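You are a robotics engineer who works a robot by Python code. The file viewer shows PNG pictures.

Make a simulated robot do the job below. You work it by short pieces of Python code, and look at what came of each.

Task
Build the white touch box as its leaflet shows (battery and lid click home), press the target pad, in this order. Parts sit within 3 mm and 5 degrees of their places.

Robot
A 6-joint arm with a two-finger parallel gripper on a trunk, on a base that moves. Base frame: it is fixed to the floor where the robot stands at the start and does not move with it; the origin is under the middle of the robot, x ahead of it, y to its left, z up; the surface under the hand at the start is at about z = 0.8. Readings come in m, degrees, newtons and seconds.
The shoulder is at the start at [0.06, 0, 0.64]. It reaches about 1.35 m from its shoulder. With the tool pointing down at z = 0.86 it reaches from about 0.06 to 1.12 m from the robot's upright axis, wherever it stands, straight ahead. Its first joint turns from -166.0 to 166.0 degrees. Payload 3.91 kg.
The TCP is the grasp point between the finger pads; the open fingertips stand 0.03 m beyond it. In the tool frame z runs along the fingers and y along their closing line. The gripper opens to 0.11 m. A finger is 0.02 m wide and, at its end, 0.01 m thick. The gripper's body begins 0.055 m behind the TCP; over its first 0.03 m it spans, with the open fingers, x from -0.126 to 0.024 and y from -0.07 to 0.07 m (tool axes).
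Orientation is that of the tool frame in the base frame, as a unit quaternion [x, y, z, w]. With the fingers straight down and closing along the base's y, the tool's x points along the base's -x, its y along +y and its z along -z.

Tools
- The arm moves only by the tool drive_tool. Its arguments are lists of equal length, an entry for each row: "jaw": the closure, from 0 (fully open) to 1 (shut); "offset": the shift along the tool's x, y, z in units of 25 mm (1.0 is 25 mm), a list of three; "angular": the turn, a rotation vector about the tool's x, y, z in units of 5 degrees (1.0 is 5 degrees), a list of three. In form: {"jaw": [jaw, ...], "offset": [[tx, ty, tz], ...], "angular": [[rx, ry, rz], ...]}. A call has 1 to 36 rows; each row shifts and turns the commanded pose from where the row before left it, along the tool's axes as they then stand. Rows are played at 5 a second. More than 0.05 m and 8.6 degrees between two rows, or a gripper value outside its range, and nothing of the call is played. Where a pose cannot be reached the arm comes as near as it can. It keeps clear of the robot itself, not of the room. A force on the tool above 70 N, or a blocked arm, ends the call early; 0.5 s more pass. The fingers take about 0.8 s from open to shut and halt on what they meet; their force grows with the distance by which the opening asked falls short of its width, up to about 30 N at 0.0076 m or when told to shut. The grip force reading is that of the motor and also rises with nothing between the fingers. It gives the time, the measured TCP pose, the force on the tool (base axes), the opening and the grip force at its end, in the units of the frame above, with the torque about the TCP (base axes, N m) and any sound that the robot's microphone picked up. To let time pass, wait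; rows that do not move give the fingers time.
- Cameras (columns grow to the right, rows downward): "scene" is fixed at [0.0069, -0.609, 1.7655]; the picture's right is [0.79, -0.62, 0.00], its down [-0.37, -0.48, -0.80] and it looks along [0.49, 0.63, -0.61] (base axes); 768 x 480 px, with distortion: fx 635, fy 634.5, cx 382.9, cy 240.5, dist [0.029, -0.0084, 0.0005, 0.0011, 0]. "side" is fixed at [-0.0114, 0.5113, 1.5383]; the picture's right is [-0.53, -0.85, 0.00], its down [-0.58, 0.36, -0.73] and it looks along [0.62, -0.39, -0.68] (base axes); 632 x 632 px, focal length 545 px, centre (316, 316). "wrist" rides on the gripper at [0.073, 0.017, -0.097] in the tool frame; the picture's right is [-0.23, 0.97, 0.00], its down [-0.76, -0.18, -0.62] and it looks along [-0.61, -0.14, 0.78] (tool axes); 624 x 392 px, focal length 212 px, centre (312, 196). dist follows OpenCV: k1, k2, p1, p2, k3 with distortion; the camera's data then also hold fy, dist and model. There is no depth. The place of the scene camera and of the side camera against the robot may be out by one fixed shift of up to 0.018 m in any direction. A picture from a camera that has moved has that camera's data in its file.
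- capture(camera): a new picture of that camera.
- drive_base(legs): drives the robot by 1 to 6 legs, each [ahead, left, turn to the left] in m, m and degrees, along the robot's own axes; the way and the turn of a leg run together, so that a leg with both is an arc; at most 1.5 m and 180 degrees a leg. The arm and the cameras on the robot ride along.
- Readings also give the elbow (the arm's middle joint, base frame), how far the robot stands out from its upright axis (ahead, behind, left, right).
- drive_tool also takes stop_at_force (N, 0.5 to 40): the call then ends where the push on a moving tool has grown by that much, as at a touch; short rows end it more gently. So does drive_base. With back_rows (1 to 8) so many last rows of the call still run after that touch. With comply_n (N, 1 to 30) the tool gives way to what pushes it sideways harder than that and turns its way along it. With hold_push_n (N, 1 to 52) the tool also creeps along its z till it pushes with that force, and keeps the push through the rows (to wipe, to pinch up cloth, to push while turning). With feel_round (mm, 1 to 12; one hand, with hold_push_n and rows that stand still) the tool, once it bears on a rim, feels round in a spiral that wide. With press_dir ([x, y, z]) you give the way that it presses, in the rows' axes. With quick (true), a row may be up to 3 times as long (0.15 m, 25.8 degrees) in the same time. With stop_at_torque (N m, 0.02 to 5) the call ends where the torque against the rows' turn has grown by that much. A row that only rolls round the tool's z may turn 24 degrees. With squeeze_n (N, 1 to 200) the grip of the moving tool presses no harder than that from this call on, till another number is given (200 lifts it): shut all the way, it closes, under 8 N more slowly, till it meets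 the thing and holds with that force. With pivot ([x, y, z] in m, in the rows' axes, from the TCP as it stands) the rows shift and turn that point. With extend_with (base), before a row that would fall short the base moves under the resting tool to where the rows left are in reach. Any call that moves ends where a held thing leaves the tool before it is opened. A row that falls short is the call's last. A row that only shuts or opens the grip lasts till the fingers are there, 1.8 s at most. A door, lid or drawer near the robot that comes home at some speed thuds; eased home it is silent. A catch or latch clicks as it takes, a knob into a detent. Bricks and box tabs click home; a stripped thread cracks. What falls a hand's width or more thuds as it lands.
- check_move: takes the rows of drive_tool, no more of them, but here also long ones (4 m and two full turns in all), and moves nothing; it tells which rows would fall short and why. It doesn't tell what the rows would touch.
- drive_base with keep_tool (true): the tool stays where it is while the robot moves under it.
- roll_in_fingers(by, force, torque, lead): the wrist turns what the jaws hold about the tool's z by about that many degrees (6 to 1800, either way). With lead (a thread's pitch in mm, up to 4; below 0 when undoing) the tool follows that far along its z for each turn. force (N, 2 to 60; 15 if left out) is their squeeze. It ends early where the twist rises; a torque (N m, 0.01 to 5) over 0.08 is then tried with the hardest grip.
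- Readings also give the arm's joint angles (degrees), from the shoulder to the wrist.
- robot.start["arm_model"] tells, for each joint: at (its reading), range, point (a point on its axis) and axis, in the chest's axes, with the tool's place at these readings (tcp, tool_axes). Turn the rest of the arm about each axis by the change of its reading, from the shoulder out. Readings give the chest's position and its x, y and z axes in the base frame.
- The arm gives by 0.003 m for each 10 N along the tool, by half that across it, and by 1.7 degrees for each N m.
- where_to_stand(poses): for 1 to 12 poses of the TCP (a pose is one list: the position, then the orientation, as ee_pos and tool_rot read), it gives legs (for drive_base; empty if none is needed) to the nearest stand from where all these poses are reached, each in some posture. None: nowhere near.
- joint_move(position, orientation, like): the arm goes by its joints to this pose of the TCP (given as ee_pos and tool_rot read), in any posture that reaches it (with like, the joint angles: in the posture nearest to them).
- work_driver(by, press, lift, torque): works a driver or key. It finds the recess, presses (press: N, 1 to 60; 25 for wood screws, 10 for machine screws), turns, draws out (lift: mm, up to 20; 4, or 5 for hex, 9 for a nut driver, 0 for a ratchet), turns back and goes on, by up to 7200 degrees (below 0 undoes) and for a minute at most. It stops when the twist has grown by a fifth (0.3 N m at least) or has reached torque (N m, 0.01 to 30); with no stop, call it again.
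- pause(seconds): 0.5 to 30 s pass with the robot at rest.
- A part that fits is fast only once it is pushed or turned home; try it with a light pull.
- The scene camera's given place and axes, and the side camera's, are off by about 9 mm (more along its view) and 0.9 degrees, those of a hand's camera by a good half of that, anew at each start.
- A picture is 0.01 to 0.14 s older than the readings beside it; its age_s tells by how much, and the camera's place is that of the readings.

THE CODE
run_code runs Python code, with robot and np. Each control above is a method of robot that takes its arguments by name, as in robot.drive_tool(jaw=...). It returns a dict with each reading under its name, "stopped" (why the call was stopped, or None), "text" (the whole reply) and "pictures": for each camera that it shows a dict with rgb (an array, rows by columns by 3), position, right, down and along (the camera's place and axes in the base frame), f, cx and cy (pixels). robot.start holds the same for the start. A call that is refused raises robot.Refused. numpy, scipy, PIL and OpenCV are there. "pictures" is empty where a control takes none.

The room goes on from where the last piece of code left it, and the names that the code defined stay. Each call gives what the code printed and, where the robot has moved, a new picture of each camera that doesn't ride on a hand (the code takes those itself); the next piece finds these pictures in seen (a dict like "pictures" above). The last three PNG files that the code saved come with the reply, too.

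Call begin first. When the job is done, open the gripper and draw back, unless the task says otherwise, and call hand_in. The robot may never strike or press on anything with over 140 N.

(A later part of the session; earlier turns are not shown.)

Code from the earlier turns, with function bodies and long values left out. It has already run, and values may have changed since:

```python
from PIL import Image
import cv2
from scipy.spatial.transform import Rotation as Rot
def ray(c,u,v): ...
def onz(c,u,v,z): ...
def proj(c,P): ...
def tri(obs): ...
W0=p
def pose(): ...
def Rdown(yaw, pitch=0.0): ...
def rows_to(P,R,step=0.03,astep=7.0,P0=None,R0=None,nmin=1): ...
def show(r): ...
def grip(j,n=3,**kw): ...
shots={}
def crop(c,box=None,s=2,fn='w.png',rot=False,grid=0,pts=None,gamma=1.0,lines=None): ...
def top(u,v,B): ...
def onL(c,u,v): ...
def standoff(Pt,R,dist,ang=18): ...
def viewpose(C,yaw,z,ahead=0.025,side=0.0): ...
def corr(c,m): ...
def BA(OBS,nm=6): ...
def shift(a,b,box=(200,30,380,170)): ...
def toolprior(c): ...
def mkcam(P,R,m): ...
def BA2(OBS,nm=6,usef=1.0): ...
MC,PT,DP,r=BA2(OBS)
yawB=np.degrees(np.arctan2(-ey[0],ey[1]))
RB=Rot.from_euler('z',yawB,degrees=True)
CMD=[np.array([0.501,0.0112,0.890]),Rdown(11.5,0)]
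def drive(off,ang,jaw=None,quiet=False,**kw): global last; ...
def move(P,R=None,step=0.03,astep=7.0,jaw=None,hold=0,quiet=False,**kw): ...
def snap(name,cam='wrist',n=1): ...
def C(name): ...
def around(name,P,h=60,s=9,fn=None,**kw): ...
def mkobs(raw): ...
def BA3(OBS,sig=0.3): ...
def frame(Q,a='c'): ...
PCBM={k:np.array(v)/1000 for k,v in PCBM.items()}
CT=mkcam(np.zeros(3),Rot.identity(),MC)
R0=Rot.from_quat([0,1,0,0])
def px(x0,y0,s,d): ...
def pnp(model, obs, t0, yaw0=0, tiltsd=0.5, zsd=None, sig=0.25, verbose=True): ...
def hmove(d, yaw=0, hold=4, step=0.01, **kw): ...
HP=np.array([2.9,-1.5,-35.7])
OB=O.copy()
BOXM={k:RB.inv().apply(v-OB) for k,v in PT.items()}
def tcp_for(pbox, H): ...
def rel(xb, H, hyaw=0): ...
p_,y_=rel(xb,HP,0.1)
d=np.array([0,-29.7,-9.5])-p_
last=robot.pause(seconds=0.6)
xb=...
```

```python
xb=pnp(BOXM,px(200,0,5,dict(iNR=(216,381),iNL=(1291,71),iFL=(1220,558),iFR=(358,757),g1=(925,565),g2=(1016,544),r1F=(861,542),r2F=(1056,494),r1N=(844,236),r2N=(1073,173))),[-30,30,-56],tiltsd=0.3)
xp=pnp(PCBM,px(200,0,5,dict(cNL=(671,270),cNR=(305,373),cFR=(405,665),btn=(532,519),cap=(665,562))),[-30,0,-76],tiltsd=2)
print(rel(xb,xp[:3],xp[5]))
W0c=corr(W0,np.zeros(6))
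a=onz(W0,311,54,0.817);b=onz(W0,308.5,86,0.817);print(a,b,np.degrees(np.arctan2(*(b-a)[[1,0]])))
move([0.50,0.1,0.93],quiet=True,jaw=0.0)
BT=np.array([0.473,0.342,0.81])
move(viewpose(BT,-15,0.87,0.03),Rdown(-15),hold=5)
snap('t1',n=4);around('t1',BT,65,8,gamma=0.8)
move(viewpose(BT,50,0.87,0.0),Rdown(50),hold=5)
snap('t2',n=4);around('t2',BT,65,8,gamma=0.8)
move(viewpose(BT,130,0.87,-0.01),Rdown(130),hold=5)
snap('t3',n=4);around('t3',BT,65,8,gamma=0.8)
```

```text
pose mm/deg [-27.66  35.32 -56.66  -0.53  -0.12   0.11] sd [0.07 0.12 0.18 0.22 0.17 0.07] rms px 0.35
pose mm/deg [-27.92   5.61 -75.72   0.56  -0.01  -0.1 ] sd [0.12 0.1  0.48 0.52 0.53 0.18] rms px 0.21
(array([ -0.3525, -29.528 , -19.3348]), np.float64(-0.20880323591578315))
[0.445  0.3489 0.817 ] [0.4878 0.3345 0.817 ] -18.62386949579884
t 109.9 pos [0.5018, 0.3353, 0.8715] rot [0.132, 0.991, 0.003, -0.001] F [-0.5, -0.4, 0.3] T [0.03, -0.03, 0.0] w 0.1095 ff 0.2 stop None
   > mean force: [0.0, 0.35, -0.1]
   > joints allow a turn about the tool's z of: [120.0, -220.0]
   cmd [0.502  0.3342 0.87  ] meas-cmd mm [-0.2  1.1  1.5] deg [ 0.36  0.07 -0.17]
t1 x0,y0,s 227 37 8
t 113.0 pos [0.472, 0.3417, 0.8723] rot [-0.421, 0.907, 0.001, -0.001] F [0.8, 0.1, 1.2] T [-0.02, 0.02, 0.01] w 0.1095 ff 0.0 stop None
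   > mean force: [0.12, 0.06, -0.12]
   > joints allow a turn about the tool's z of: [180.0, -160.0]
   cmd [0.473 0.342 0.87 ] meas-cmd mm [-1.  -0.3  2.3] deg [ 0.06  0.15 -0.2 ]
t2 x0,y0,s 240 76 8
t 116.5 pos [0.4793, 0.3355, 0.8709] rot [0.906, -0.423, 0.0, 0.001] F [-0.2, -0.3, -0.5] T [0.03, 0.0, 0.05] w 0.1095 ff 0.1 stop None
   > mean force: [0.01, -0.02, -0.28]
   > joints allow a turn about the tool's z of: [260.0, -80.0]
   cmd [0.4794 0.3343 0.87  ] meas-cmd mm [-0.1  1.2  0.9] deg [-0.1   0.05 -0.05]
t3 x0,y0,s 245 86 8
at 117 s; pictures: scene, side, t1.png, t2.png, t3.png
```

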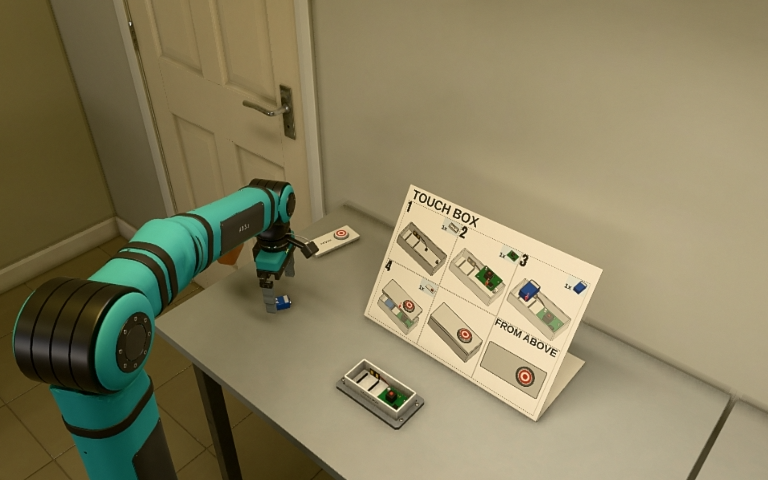

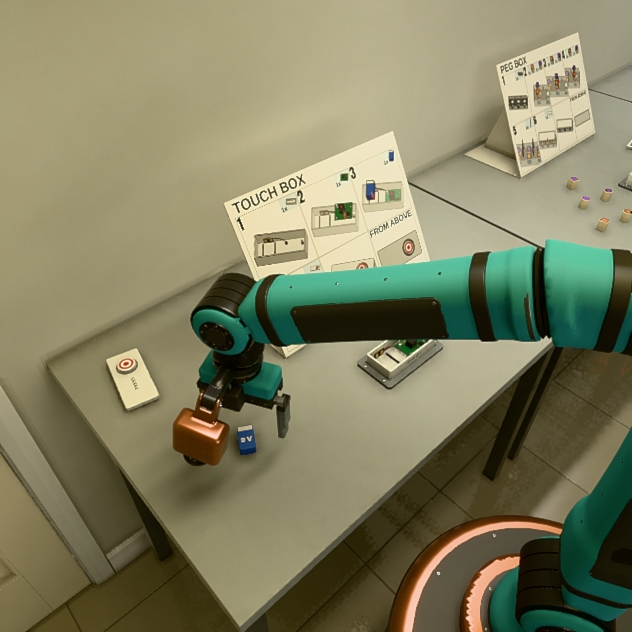

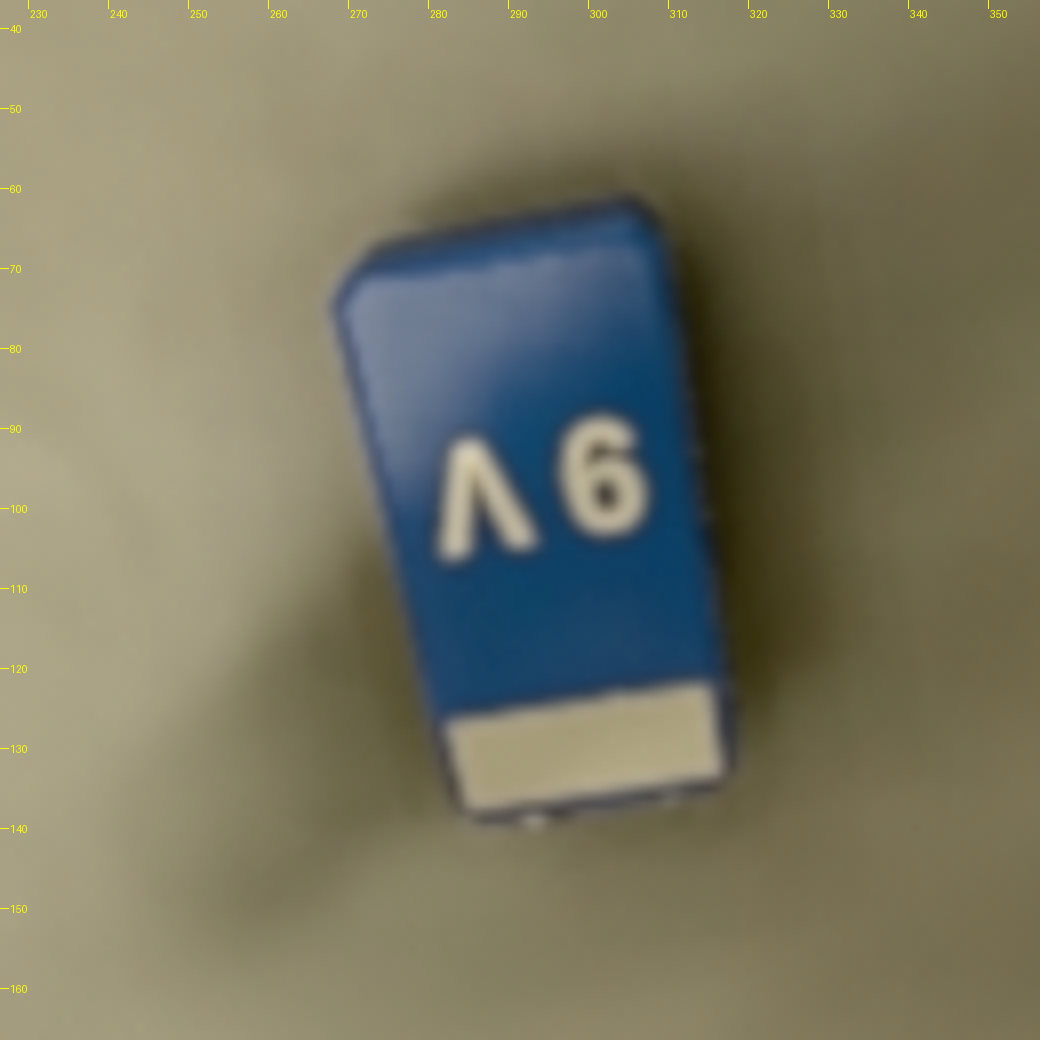

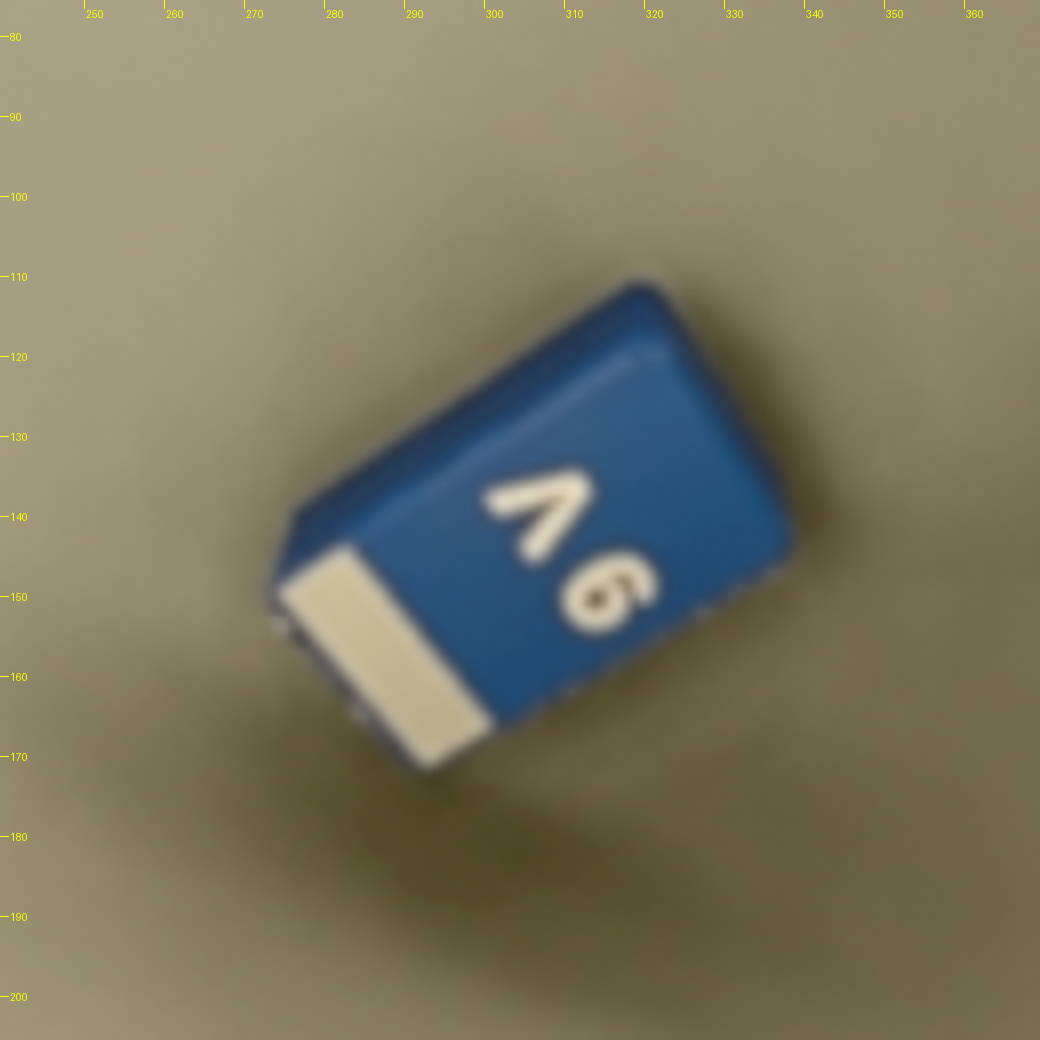

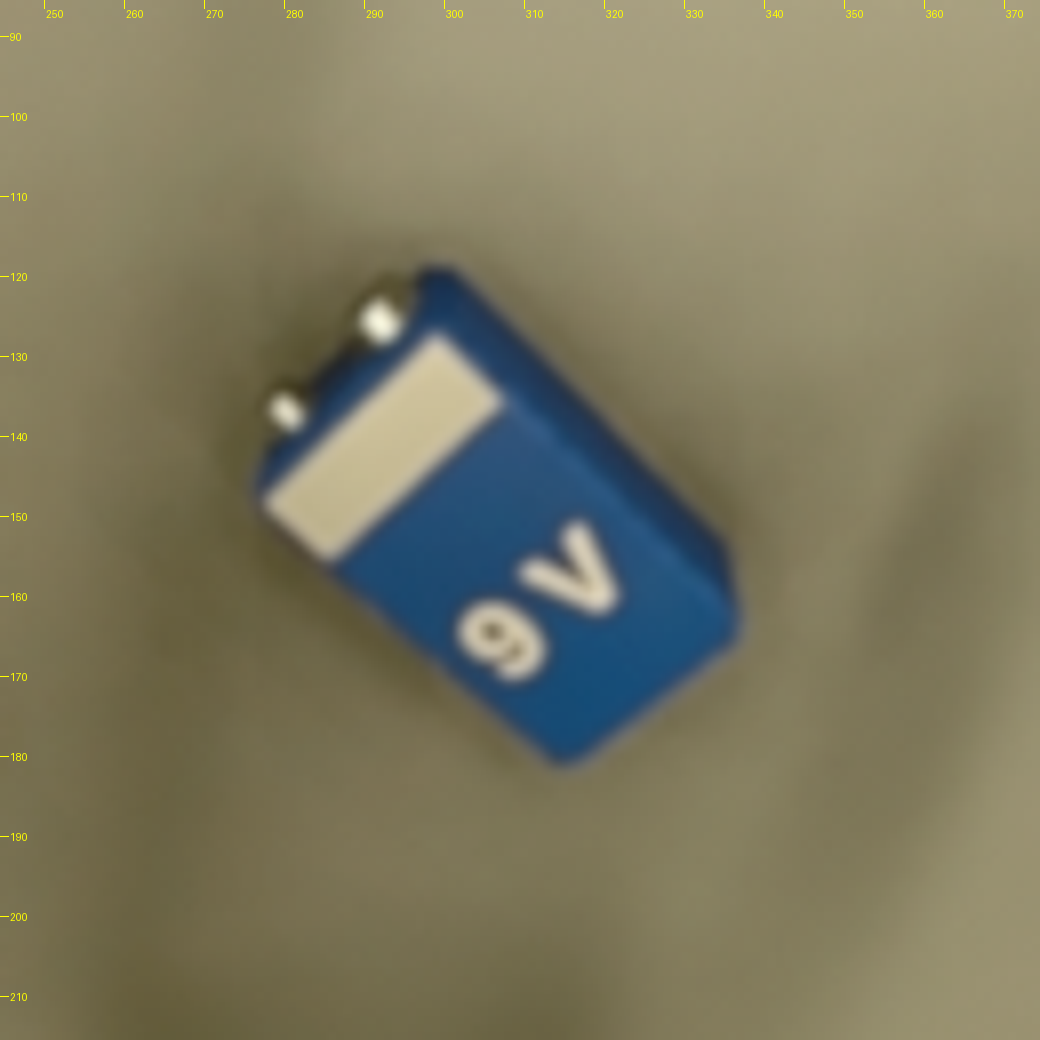

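```python
rawt={'t1':((227,37,8),dict(wNR=(444,719),wNL=(711,680),wFR=(467,813),wFL=(725,776),nine=(605,495),Vt=(469,452),VR=(455,548),VL=(522,538))),
't2':((240,76,8),dict(wNR=(347,542),wNL=(496,724),wFR=(275,593),wFL=(427,772),nine=(596,598),Vt=(577,484),VR=(498,501),VL=(533,550))),
't3':((245,86,8),dict(wNR=(506,402),wNL=(329,564),wFR=(437,330),wFL=(261,503),nine=(492,631),Vt=(604,599),VR=(577,535),VL=(533,572)))}
PB=BA3(mkobs(rawt));Ow,yawT=frame(PB,'w')
def ortho(c,O,R,xr,yr,s=10,tick=5,gamma=.8):
    # picture up = +X, picture left = +Y ; mm
    from PIL import ImageDraw
    X=np.arange(xr[1],xr[0],-1/s);Y=np.arange(yr[1],yr[0],-1/s)
    G=np.stack(list(np.meshgrid(X,Y,indexing='ij'))+[np.zeros((len(X),len(Y)))],-1).reshape(-1,3)/1000
    uv=proj(c,O+R.apply(G)).reshape(len(X),len(Y),2).astype(np.float32)
    im=cv2.remap(c['rgb'],uv[...,0],uv[...,1],cv2.INTER_CUBIC)
    I=Image.fromarray((255*(im/255.)**gamma).astype(np.uint8));d=ImageDraw.Draw(I)
    for x in range(int(np.ceil(xr[0]/tick))*tick,int(xr[1])+1,tick):
        d.line([(0,(xr[1]-x)*s),(8,(xr[1]-x)*s)],fill=(255,255,0));d.text((10,(xr[1]-x)*s-5),str(x),fill=(255,255,0))
    for y in range(int(np.ceil(yr[0]/tick))*tick,int(yr[1])+1,tick):
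        d.line([((yr[1]-y)*s,0),((yr[1]-y)*s,8)],fill=(255,255,0));d.text(((yr[1]-y)*s-5,10),str(y),fill=(255,255,0))
    return I
def cat(ims,fn):
    W=sum(i.width for i in ims);H=max(i.height for i in ims);I=Image.new('RGB',(W,H));x=0
    for i in ims: I.paste(i,(x,0));x+=i.width
    I.save(fn)
RT=Rot.from_euler('z',yawT,degrees=True)
cat([ortho(C(n),Ow,RT,(-55,20),(-25,25)) for n in ['t1','t2','t3']],'o.png')
```

```text
rms 0.36568179464778344 [[ 0.0178 -0.0991  0.1936]
 [ 0.0724  0.6622  0.0567]
 [-0.0905 -0.4967 -0.2556]]
[0.4898 0.3379 0.8164] -19.827295586267574 -19.686279775428392
VL [0.4719 0.3424 0.8168] [-18.29  -1.82   0.36]
VR [0.47   0.3371 0.8166] [-18.35  -7.46   0.22]
Vt [0.4645 0.342  0.8165] [-25.22  -4.7    0.08]
nine [0.4725 0.35   0.8166] [-20.39   5.54   0.18]
wFL [0.4979 0.3475 0.8167] [ 4.34 11.82  0.28]
wFR [0.4899 0.3253 0.8162] [  4.42 -11.8   -0.15]
wNL [0.4897 0.3504 0.8163] [-4.34 11.77 -0.05]
wNR [0.4816 0.3283 0.8163] [ -4.42 -11.8   -0.08]
at 117 s; pictures: o.png
```

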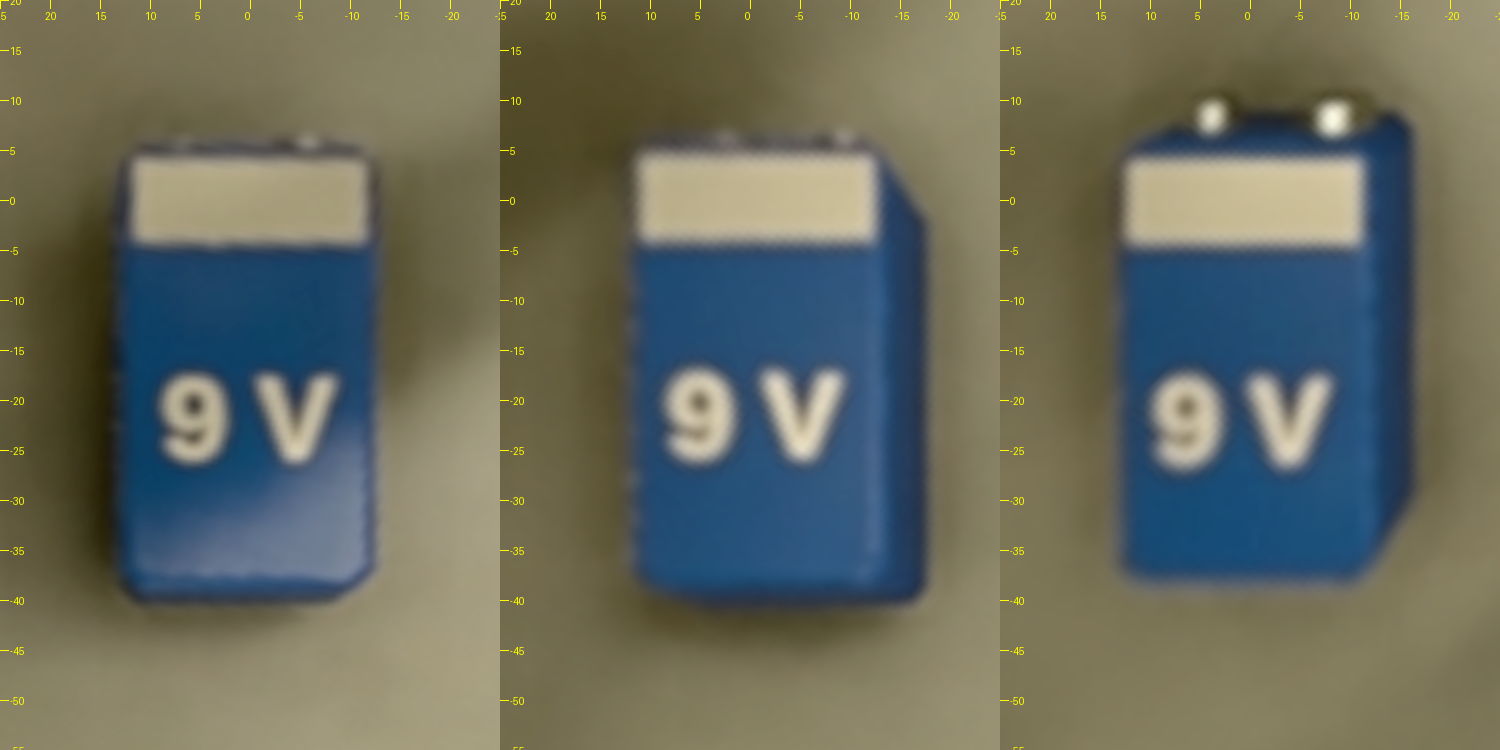

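```python
def onx(c,u,v,x):
    d=ray(c,u,v);o=c['position'];return o+d*(x-o[0])/d[0]
for k,(u,v) in px(242,92,9,dict(tipin=(742,474),tipout=(880,465),stepin=(940,655),stepout=(1010,662),up=(1078,905))).items(): print(k,(onx(CT,u,v,0.01)*1000).round(1))
BATM={k:RT.inv().apply(v-Ow)+[0.0163,0,0] for k,v in PB.items()}
for v in BATM.values(): v[2]=0
OT=Ow+RT.apply([-0.0163,0,0]);print(OT)
move([0.475,0.342,0.89],Rdown(50),quiet=True)
move([OT[0]+0.0007,OT[1]-0.0005,0.875],Rdown(yawT),jaw=0.6,quiet=True)
move([OT[0]+0.0007,OT[1]-0.0005,0.852],step=0.008,hold=4,stop_at_force=4)
snap('t4',n=3);around('t4',OT,65,8,gamma=0.8)
cat([ortho(C('q5'),OB+[0,0,-0.021],RB,(-35,35),(5,70)),ortho(C('b6'),OB+[0,0,-0.015],RB,(-35,35),(5,70))],'o.png')
```

```text
tipin [10.  14.9 30.2]
tipout [10. 24. 27.]
stepin [10.  24.9  2.4]
stepout [10.  28.5  0.2]
up [ 10.   28.4 -21.3]
[0.4744 0.3434 0.8164]
t 124.2 pos [0.4755, 0.3445, 0.8534] rot [0.174, 0.985, 0.003, -0.001] F [-0.5, -0.4, -0.5] T [-0.01, -0.02, 0.0] w 0.0446 ff 0.1 stop None
   > mean force: [-0.07, 0.07, -0.26]
   > joints allow a turn about the tool's z of: [110.0, -230.0]
   cmd [0.4751 0.3429 0.852 ] meas-cmd mm [0.4 1.6 1.4] deg [ 0.36  0.05 -0.21]
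t4 x0,y0,s 238 92 8
at 124 s; pictures: scene, side, t4.png, o.png
```

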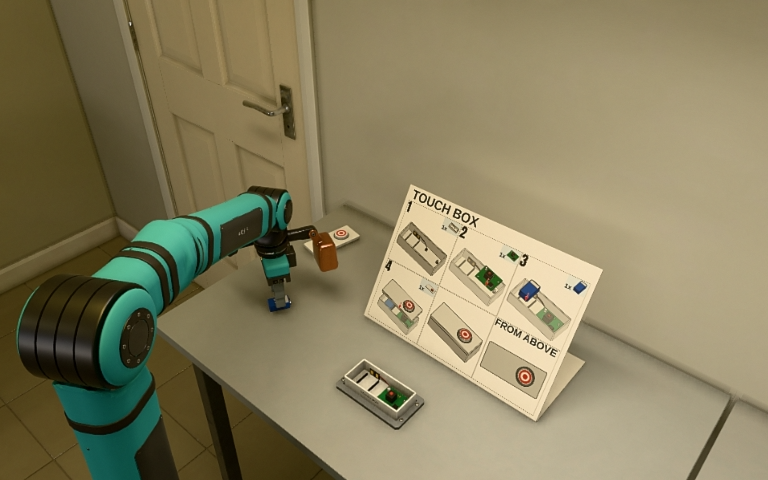

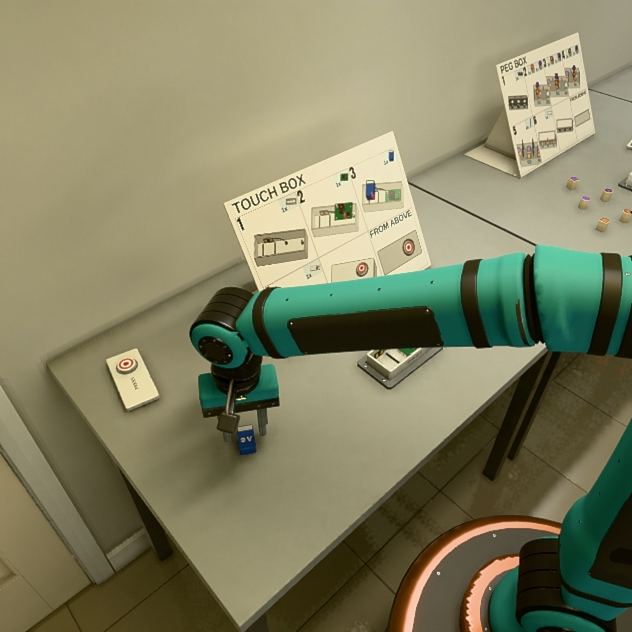

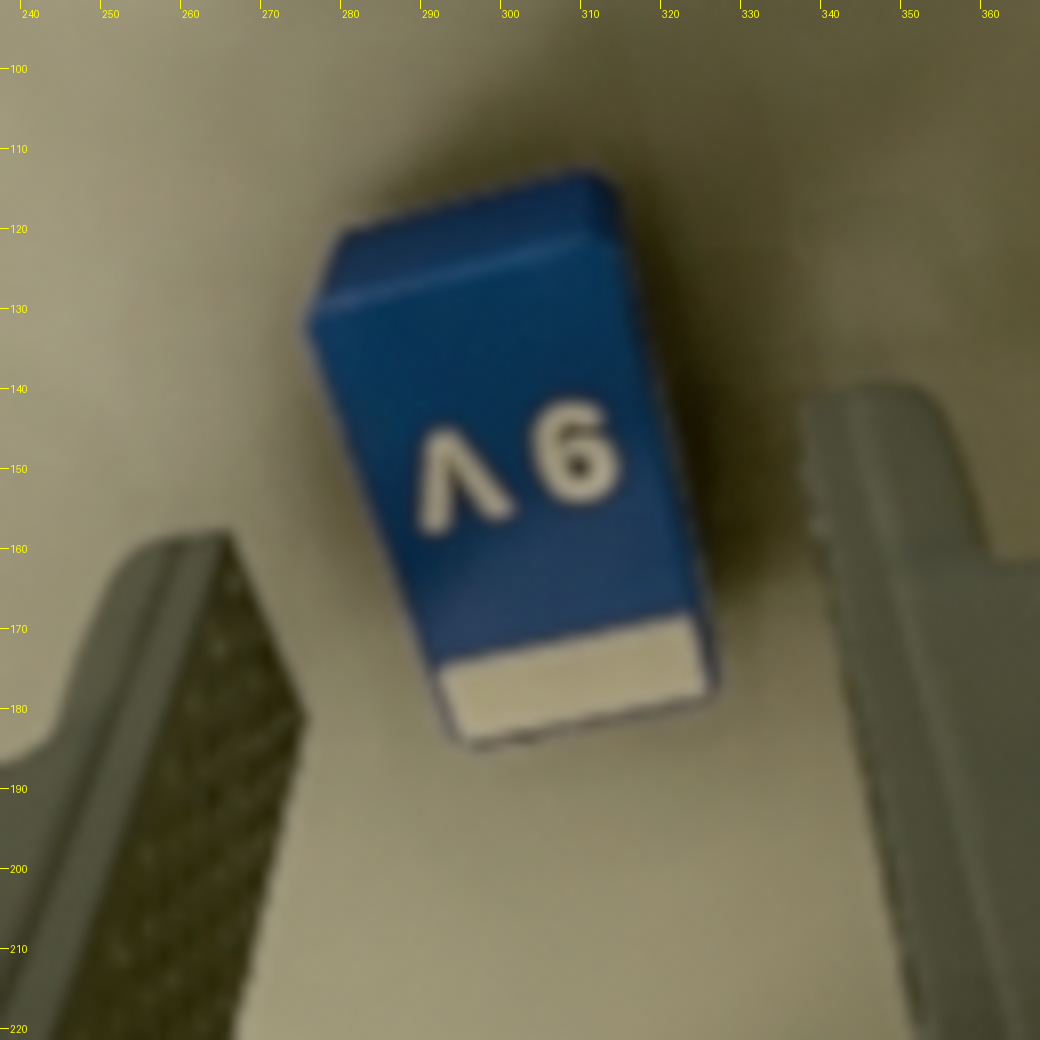

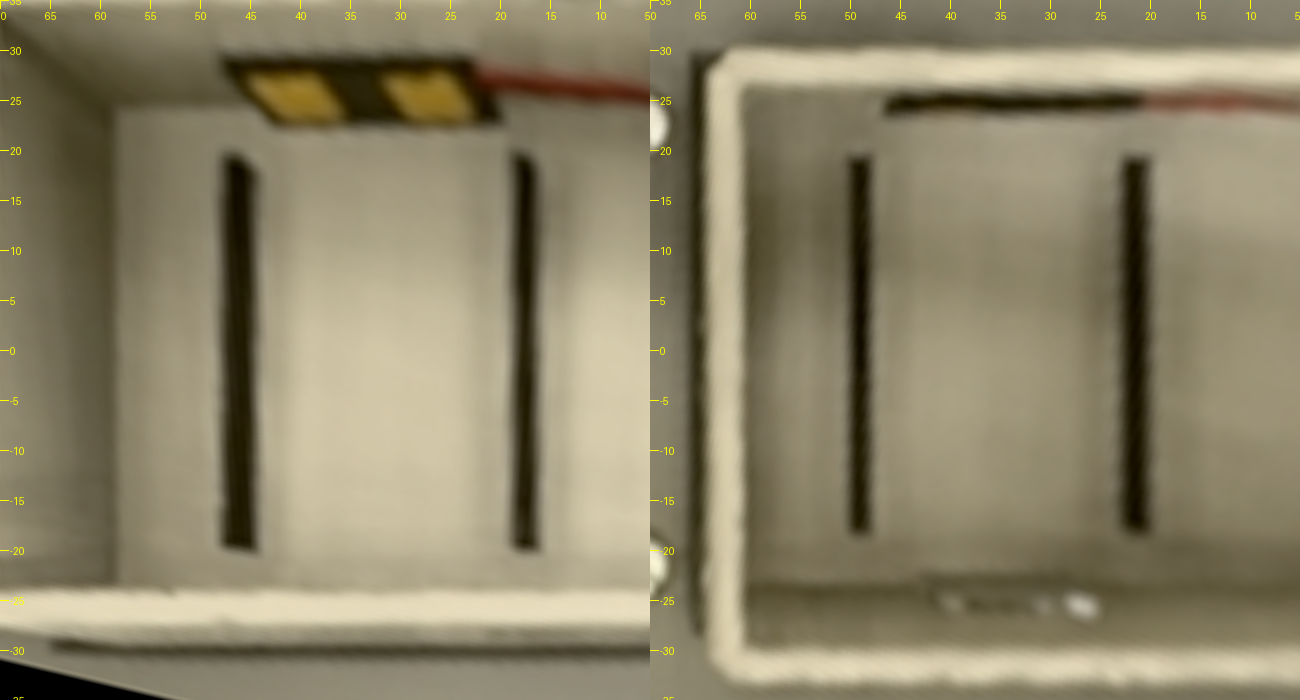

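```python
x=pnp(BATM,px(238,92,8,dict(wNR=(438,668),wNL=(691,614),wFR=(463,743),wFL=(708,692),nine=(580,467),Vt=(445,442),VR=(434,521),VL=(499,510))),[0,0,-36],tiltsd=0.3)
hmove([x[0],x[1]-0.3,0],0,hold=2,quiet=True)
hmove([0,0,x[2]+22.5],step=0.004,stop_at_force=3)
grip(1.0,6,squeeze_n=28)
snap('t5',n=2);crop(shots['t5'],(238,92,368,222),8,fn='t5.png',gamma=.8)
hmove([0,0,40],step=0.008)
snap('t6',n=4);crop(shots['t6'],(238,92,368,222),8,fn='t6.png',gamma=.8)
```

```text
pose mm/deg [ -0.01  -1.02 -38.42  -0.07  -0.06   0.26] sd [0.37 0.14 0.66 0.28 0.29 0.28] rms px 0.18
t 126.7 pos [0.4757, 0.3424, 0.8384] rot [0.174, 0.985, 0.003, -0.001] F [0.7, -0.4, -1.2] T [0.05, 0.02, 0.0] w 0.0446 ff 0.1 stop None
   > mean force: [-0.23, 0.22, 0.09]
   > joints allow a turn about the tool's z of: [110.0, -230.0]
   cmd [0.4747 0.3417 0.8361] meas-cmd mm [1.  0.7 2.3] deg [ 0.36  0.05 -0.21]
t 128.5 pos [0.475, 0.3424, 0.8383] rot [0.174, 0.985, 0.002, -0.002] F [0.4, 0.3, 0.8] T [-0.02, -0.04, 0.01] w 0.0249 ff 30.5 stop None
   > mean force: [0.38, 0.13, 0.52]
   > joints allow a turn about the tool's z of: [110.0, -230.0]
   cmd [0.4747 0.3417 0.8361] meas-cmd mm [0.3 0.7 2.2] deg [ 0.27  0.19 -0.21]
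t 130.6 pos [0.4746, 0.3425, 0.8779] rot [0.174, 0.985, 0.002, -0.002] F [0.2, 0.3, -0.7] T [-0.02, 0.04, -0.02] w 0.0249 ff 30.1 stop None
   > mean force: [-0.21, -0.02, -0.62]
   > joints allow a turn about the tool's z of: [110.0, -230.0]
   cmd [0.4747 0.3417 0.8761] meas-cmd mm [-0.1  0.8  1.8] deg [ 0.27  0.19 -0.21]
at 131 s; pictures: scene, side, t5.png, t6.png
```

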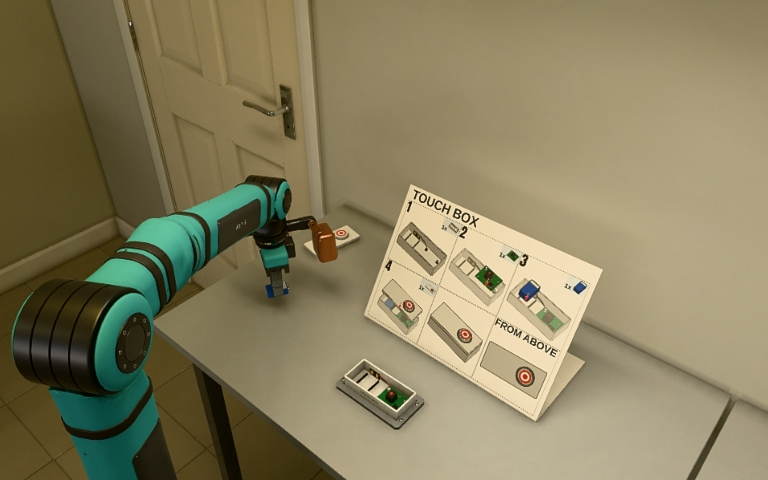

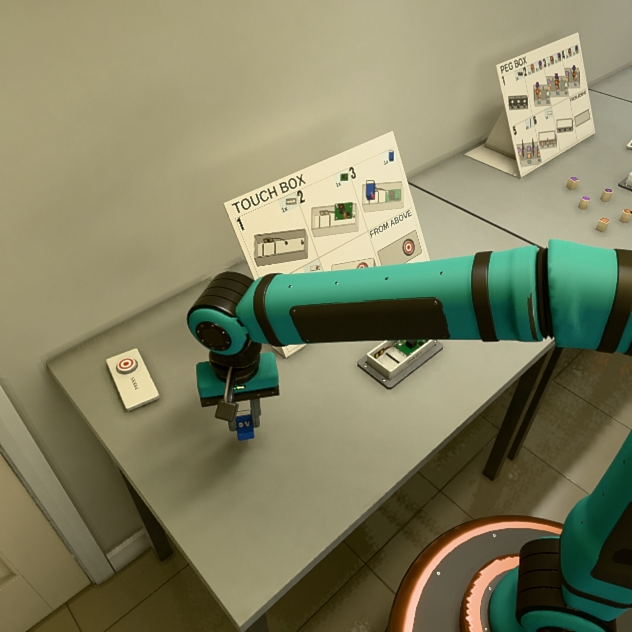

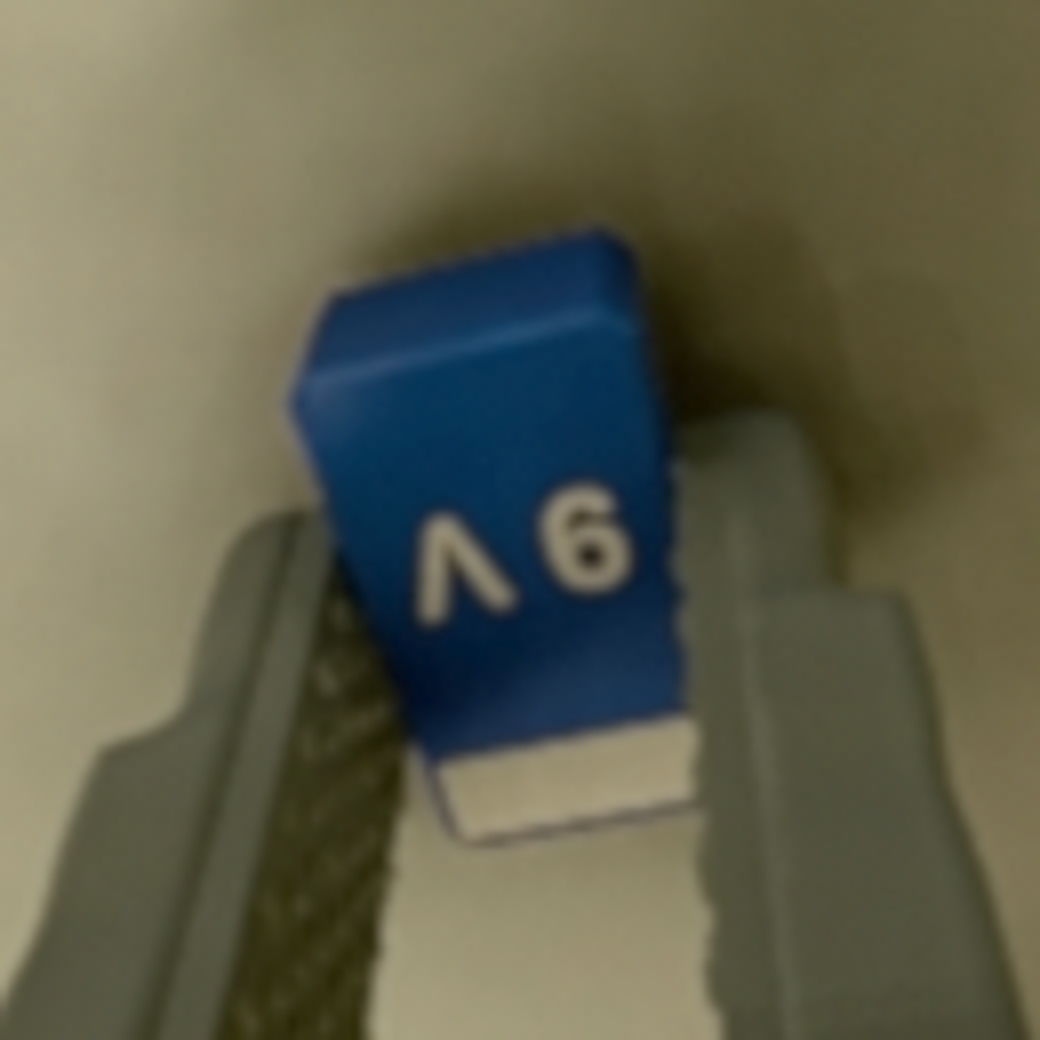

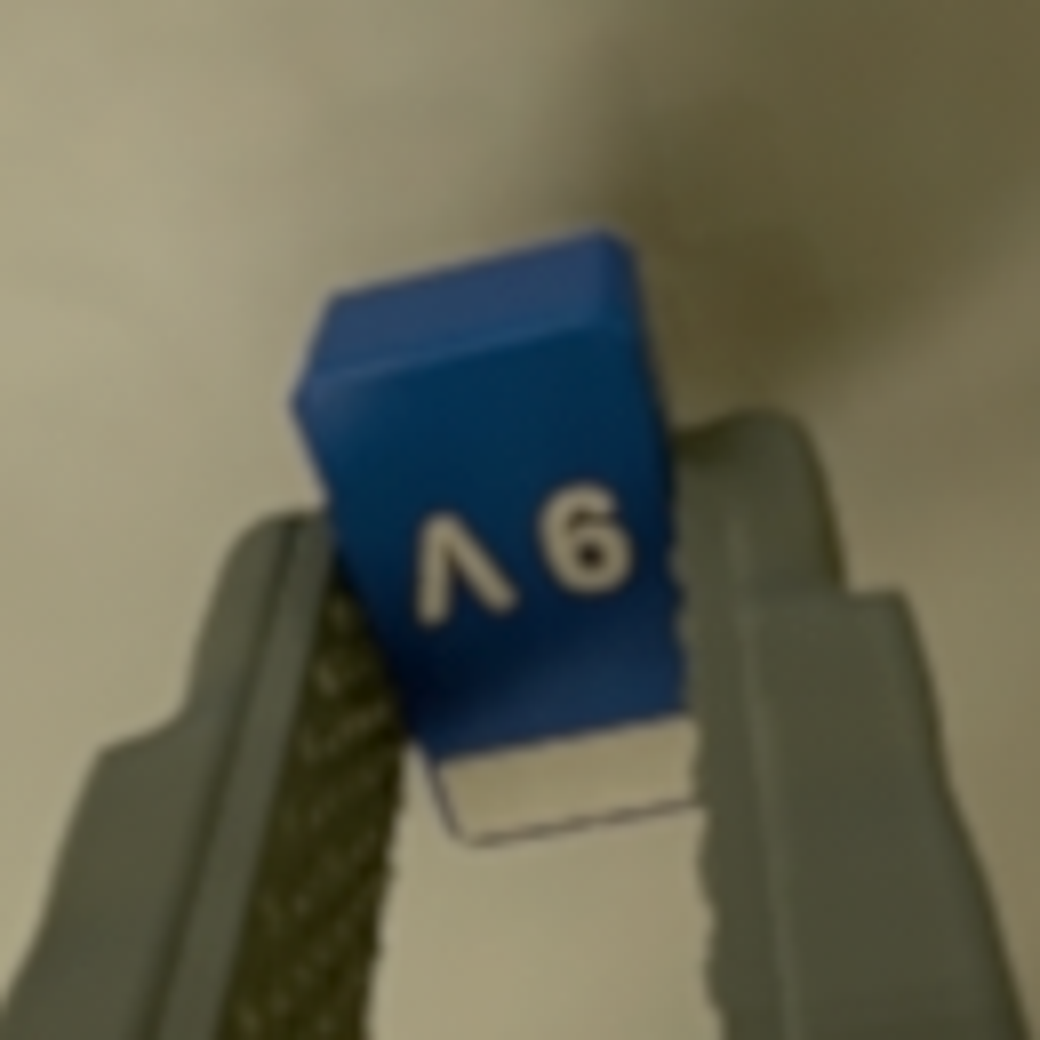

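```python
x=pnp(BATM,px(238,92,8,dict(wNR=(437,766),wFR=(466,840),nine=(590,553),Vt=(444,526),VR=(431,613),VL=(503,600))),[0,0,-22],tiltsd=0.3,zsd=0.6)
HB=x[:3].copy();hy=x[5]
move([0.47,0.30,0.92],quiet=True)
T=tcp_for([-1.2,33.7,22],HB)+[0.001,-0.0005,-0.001]
move(T+[0,0,0.035],Rdown(yawB-0.1),quiet=True)
move(T,step=0.01,hold=5,stop_at_force=4)
snap('r1',n=3);crop(shots['r1'],(120,80,400,250),5,fn='r1.png',gamma=.8)
```

```text
pose mm/deg [ -0.86   0.29 -22.22   0.02   0.08   0.87] sd [0.3  0.13 0.49 0.29 0.28 0.32] rms px 0.25
t 137.4 pos [0.4896, 0.0457, 0.8743] rot [-0.09, 0.996, 0.001, 0.0] F [0.1, 0.8, -0.4] T [0.0, 0.01, -0.01] w 0.0249 ff 30.6 stop None
   > mean force: [0.03, 0.04, -0.75]
   > joints allow a turn about the tool's z of: [170.0, -160.0]
   cmd [0.4888 0.0454 0.8723] meas-cmd mm [0.8 0.3 2. ] deg [ 0.11  0.01 -0.4 ]
at 137 s; pictures: scene, side, r1.png
```

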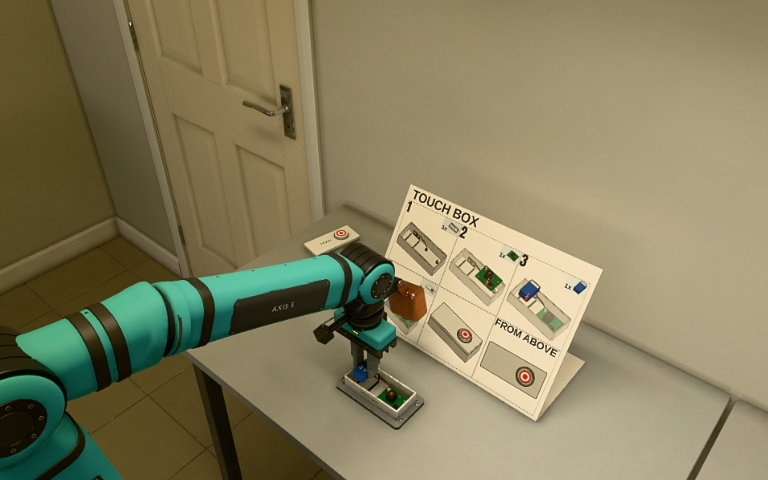

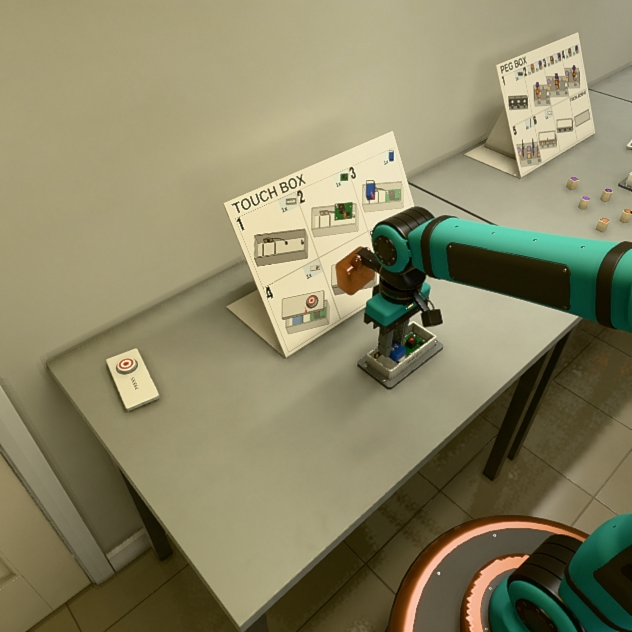

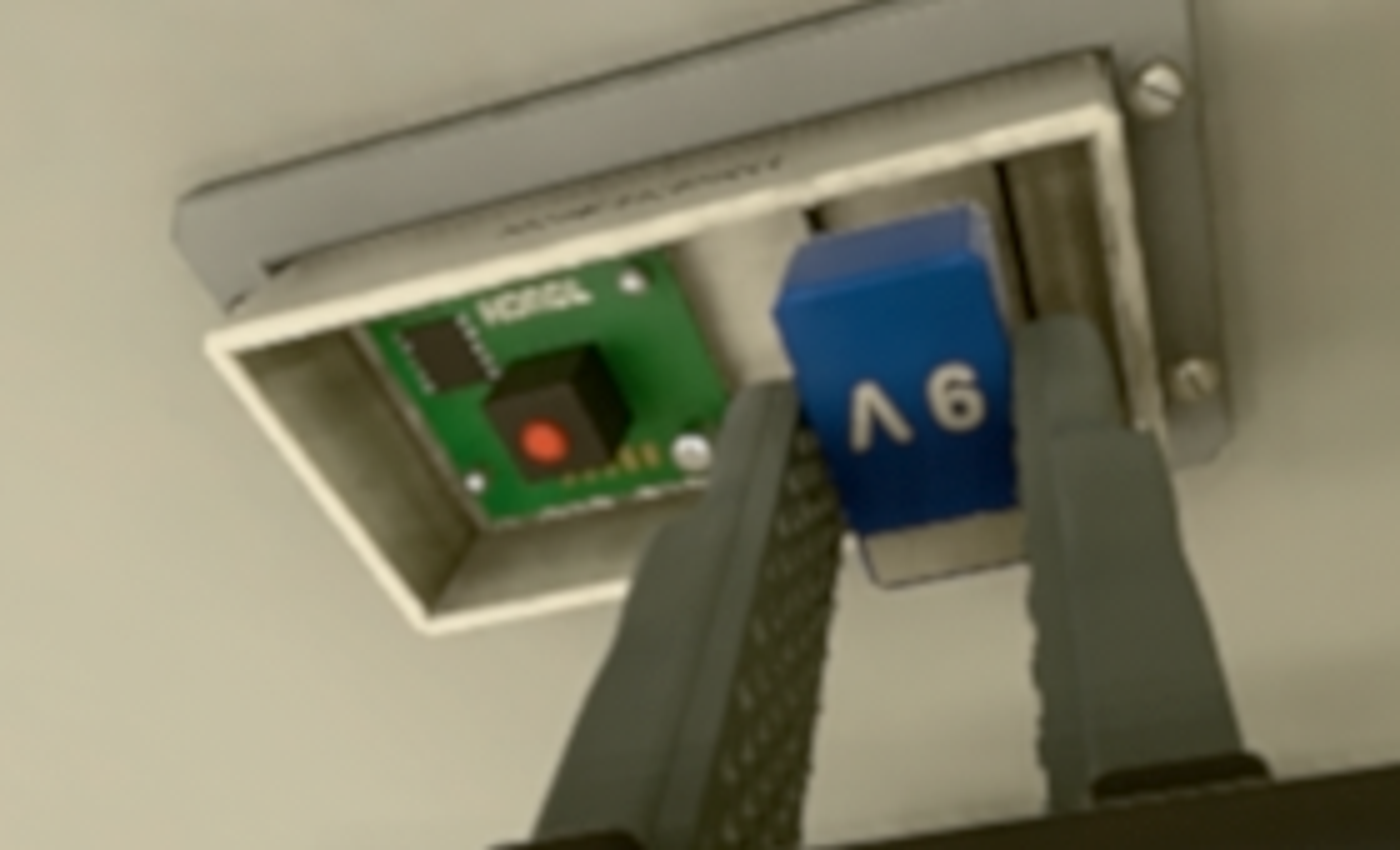

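```python
def CB(s):
    P,R=toolprior(shots[s]);d=DP[s]
    return mkcam(P+d[:3],Rot.from_rotvec(d[3:])*R,MC)|{'rgb':shots[s]['rgb']}
for k,ob in dict(sNL=[('b1',180,1101,258),('b5',180,801,37),('b6',180,371,170),('b7',180,181,521),('b9',170,1069,613)],sFL=[('b5',180,1074,266),('b6',180,711,57),('b7',180,275,210),('b9',170,1098,836)]).items():
    BOXM[k]=RB.inv().apply(tri([(CB(s),x0+X/5-.5,Y/5-.5) for s,x0,X,Y in ob])-OB);print(k,BOXM[k]*1000)
xb=pnp(BOXM,px(120,80,5,dict(iNR=(231,353),iNL=(1089,137),iFR=(430,617),pinA=(631,283),pinB=(474,483),sNL=(1158,88),sFL=(1193,379))),[0,-30,-46],tiltsd=0.3)
p_,y_=rel(xb,HB,0.2);print(p_,y_)
d=np.array([-1.2,33.7,19])-p_
hmove(d,-y_,hold=4,step=0.002,stop_at_force=3)
snap('r2',n=3);crop(shots['r2'],(120,80,400,250),5,fn='r2.png',gamma=.8)
```

```text
sNL [-22.6446  71.572  -19.835 ]
sFL [ 23.0356  71.5202 -20.7212]
pose mm/deg [  0.85 -33.84 -45.34   0.73   0.33   0.83] sd [0.1  0.1  0.21 0.18 0.2  0.09] rms px 0.37
[-1.3434 34.4482 22.6771] -0.6336668213873267
t 138.8 pos [0.4885, 0.0471, 0.8703] rot [-0.097, 0.995, 0.001, 0.0] F [0.6, -0.3, -1.8] T [-0.01, 0.0, 0.03] w 0.0249 ff 30.2 stop None
   > mean force: [0.24, -0.3, -0.43]
   > joints allow a turn about the tool's z of: [170.0, -160.0]
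   cmd [0.4891 0.0447 0.8687] meas-cmd mm [-0.6  2.4  1.6] deg [ 0.11  0.01 -0.23]
at 139 s; pictures: scene, side, r2.png
```

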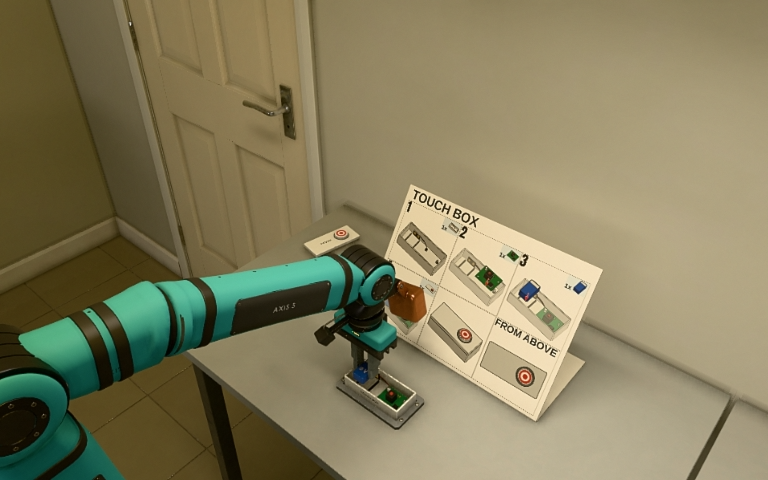

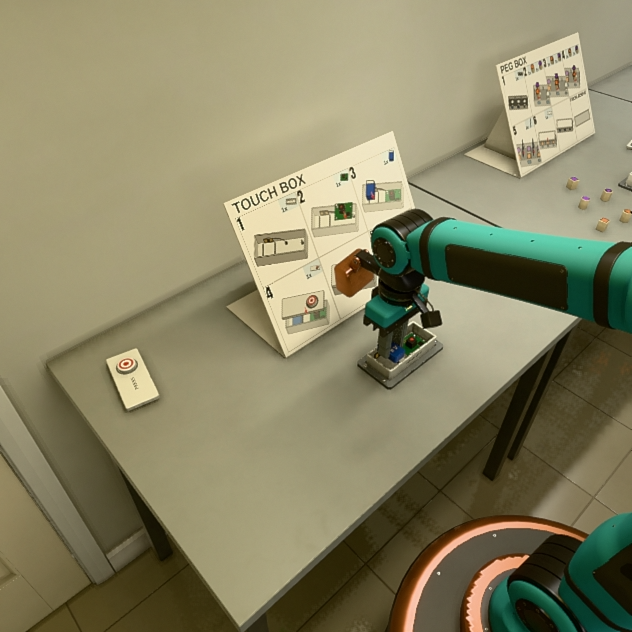

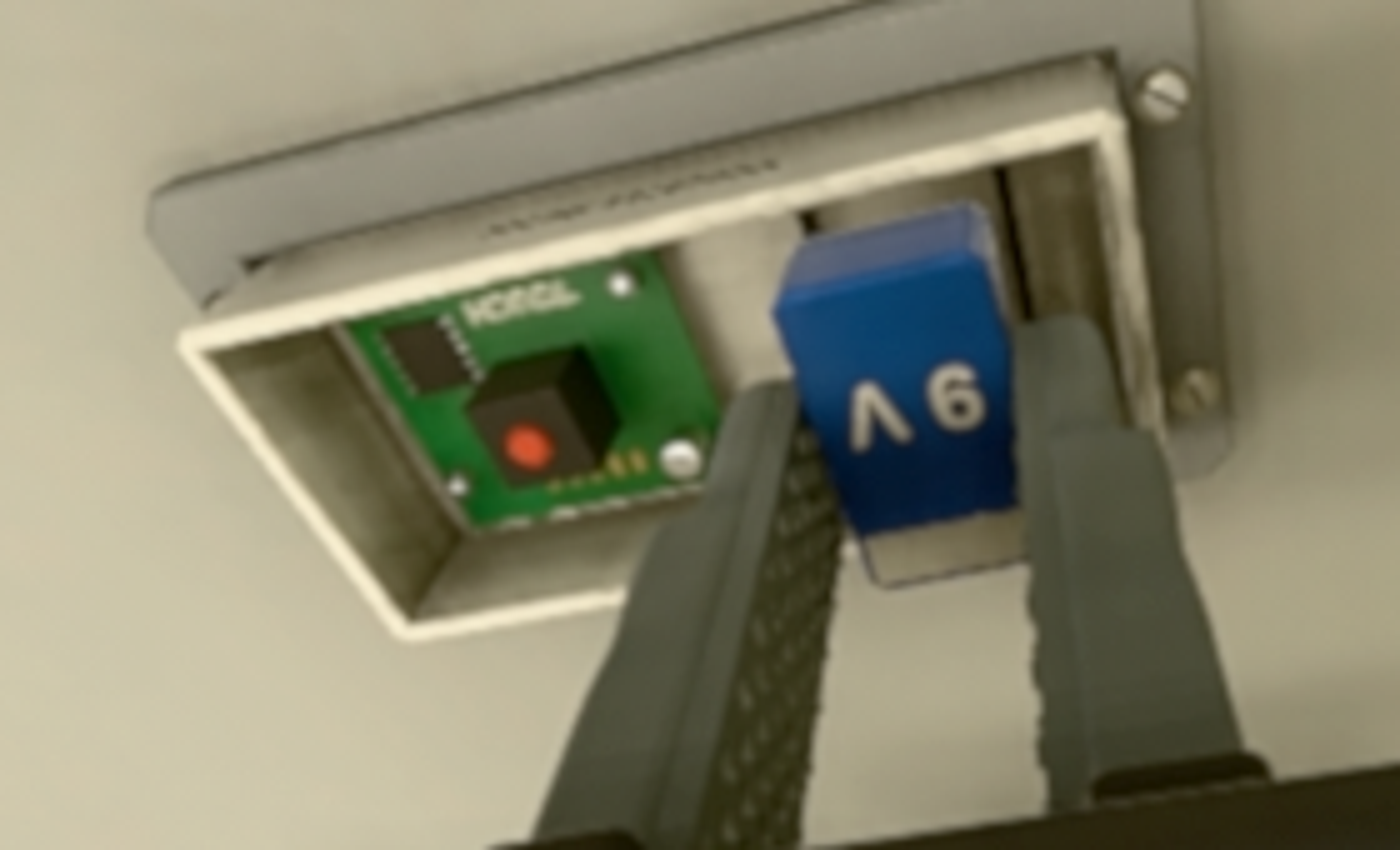

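```python
xb=pnp(BOXM,px(120,80,5,dict(iNR=(203,354),iNL=(1095,145),iFR=(410,624),pinA=(621,284),pinB=(457,485),sNL=(1163,94),sFL=(1195,389))),[0,-30,-46],tiltsd=0.1)
p_,y_=rel(xb,HB,0.2);print(p_,y_)
def hpt(u,v,z):
    return R0.apply(onz(CT,u,v,-z/1000))*1000
def ribline(name,zh,vr,y0):
    g=cv2.cvtColor(shots[name]['rgb'],cv2.COLOR_RGB2GRAY).astype(np.float32);out=[]
    for X in vr:
        Y=np.arange(y0-3,y0+3,0.05);P=np.c_[np.full_like(Y,X),Y,np.full_like(Y,zh)]/1000
        uv=proj(CT,R0.apply(P)).astype(np.float32);v=cv2.remap(g,uv[None,:,0],uv[None,:,1],cv2.INTER_CUBIC)[0]
        w=np.clip((v.min()+v.max())/2-v,0,None);out.append((X,round(float((w*Y).sum()/w.sum()),2)))
    return out
print(hpt(120+998/5-.5,80+170/5-.5,xb[2]-22),hpt(120+808/5-.5,80+220/5-.5,xb[2]-22))
print(ribline('r2',xb[2]-22,[-14,-10,-6,-2,2],14.5))
```

```text
pose mm/deg [ -0.44 -33.8  -41.41   0.16   0.17  -0.2 ] sd [0.09 0.09 0.18 0.09 0.09 0.07] rms px 0.51
[-0.5884 34.1489 19.0932] 0.3977672725496407
[-17.9698  14.4655 -63.4067] [-17.4039 -14.108  -63.4067]
[(-14, 14.71), (-10, 14.52), (-6, 14.38), (-2, 14.46), (2, 14.45)]
at 139 s; pictures: none, as the robot has not moved
```

```python
hmove([-0.5,0,-1],-0.15,hold=1,quiet=True)
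hmove([0,0,-12],hold=3,step=0.002,stop_at_force=3)
snap('r3',n=3);crop(shots['r3'],(120,80,400,250),5,fn='r3.png',gamma=.8)
```

```text
t 141.7 pos [0.4888, 0.045, 0.8561] rot [-0.097, 0.995, 0.001, 0.0] F [0.0, -0.3, 0.3] T [0.05, -0.04, 0.02] w 0.0249 ff 29.4 stop None
   > mean force: [0.56, 0.18, -0.25]
   > joints allow a turn about the tool's z of: [170.0, -160.0]
   cmd [0.4886 0.0446 0.8557] meas-cmd mm [0.2 0.4 0.4] deg [ 0.11  0.01 -0.08]
at 142 s; pictures: scene, side, r3.png
```

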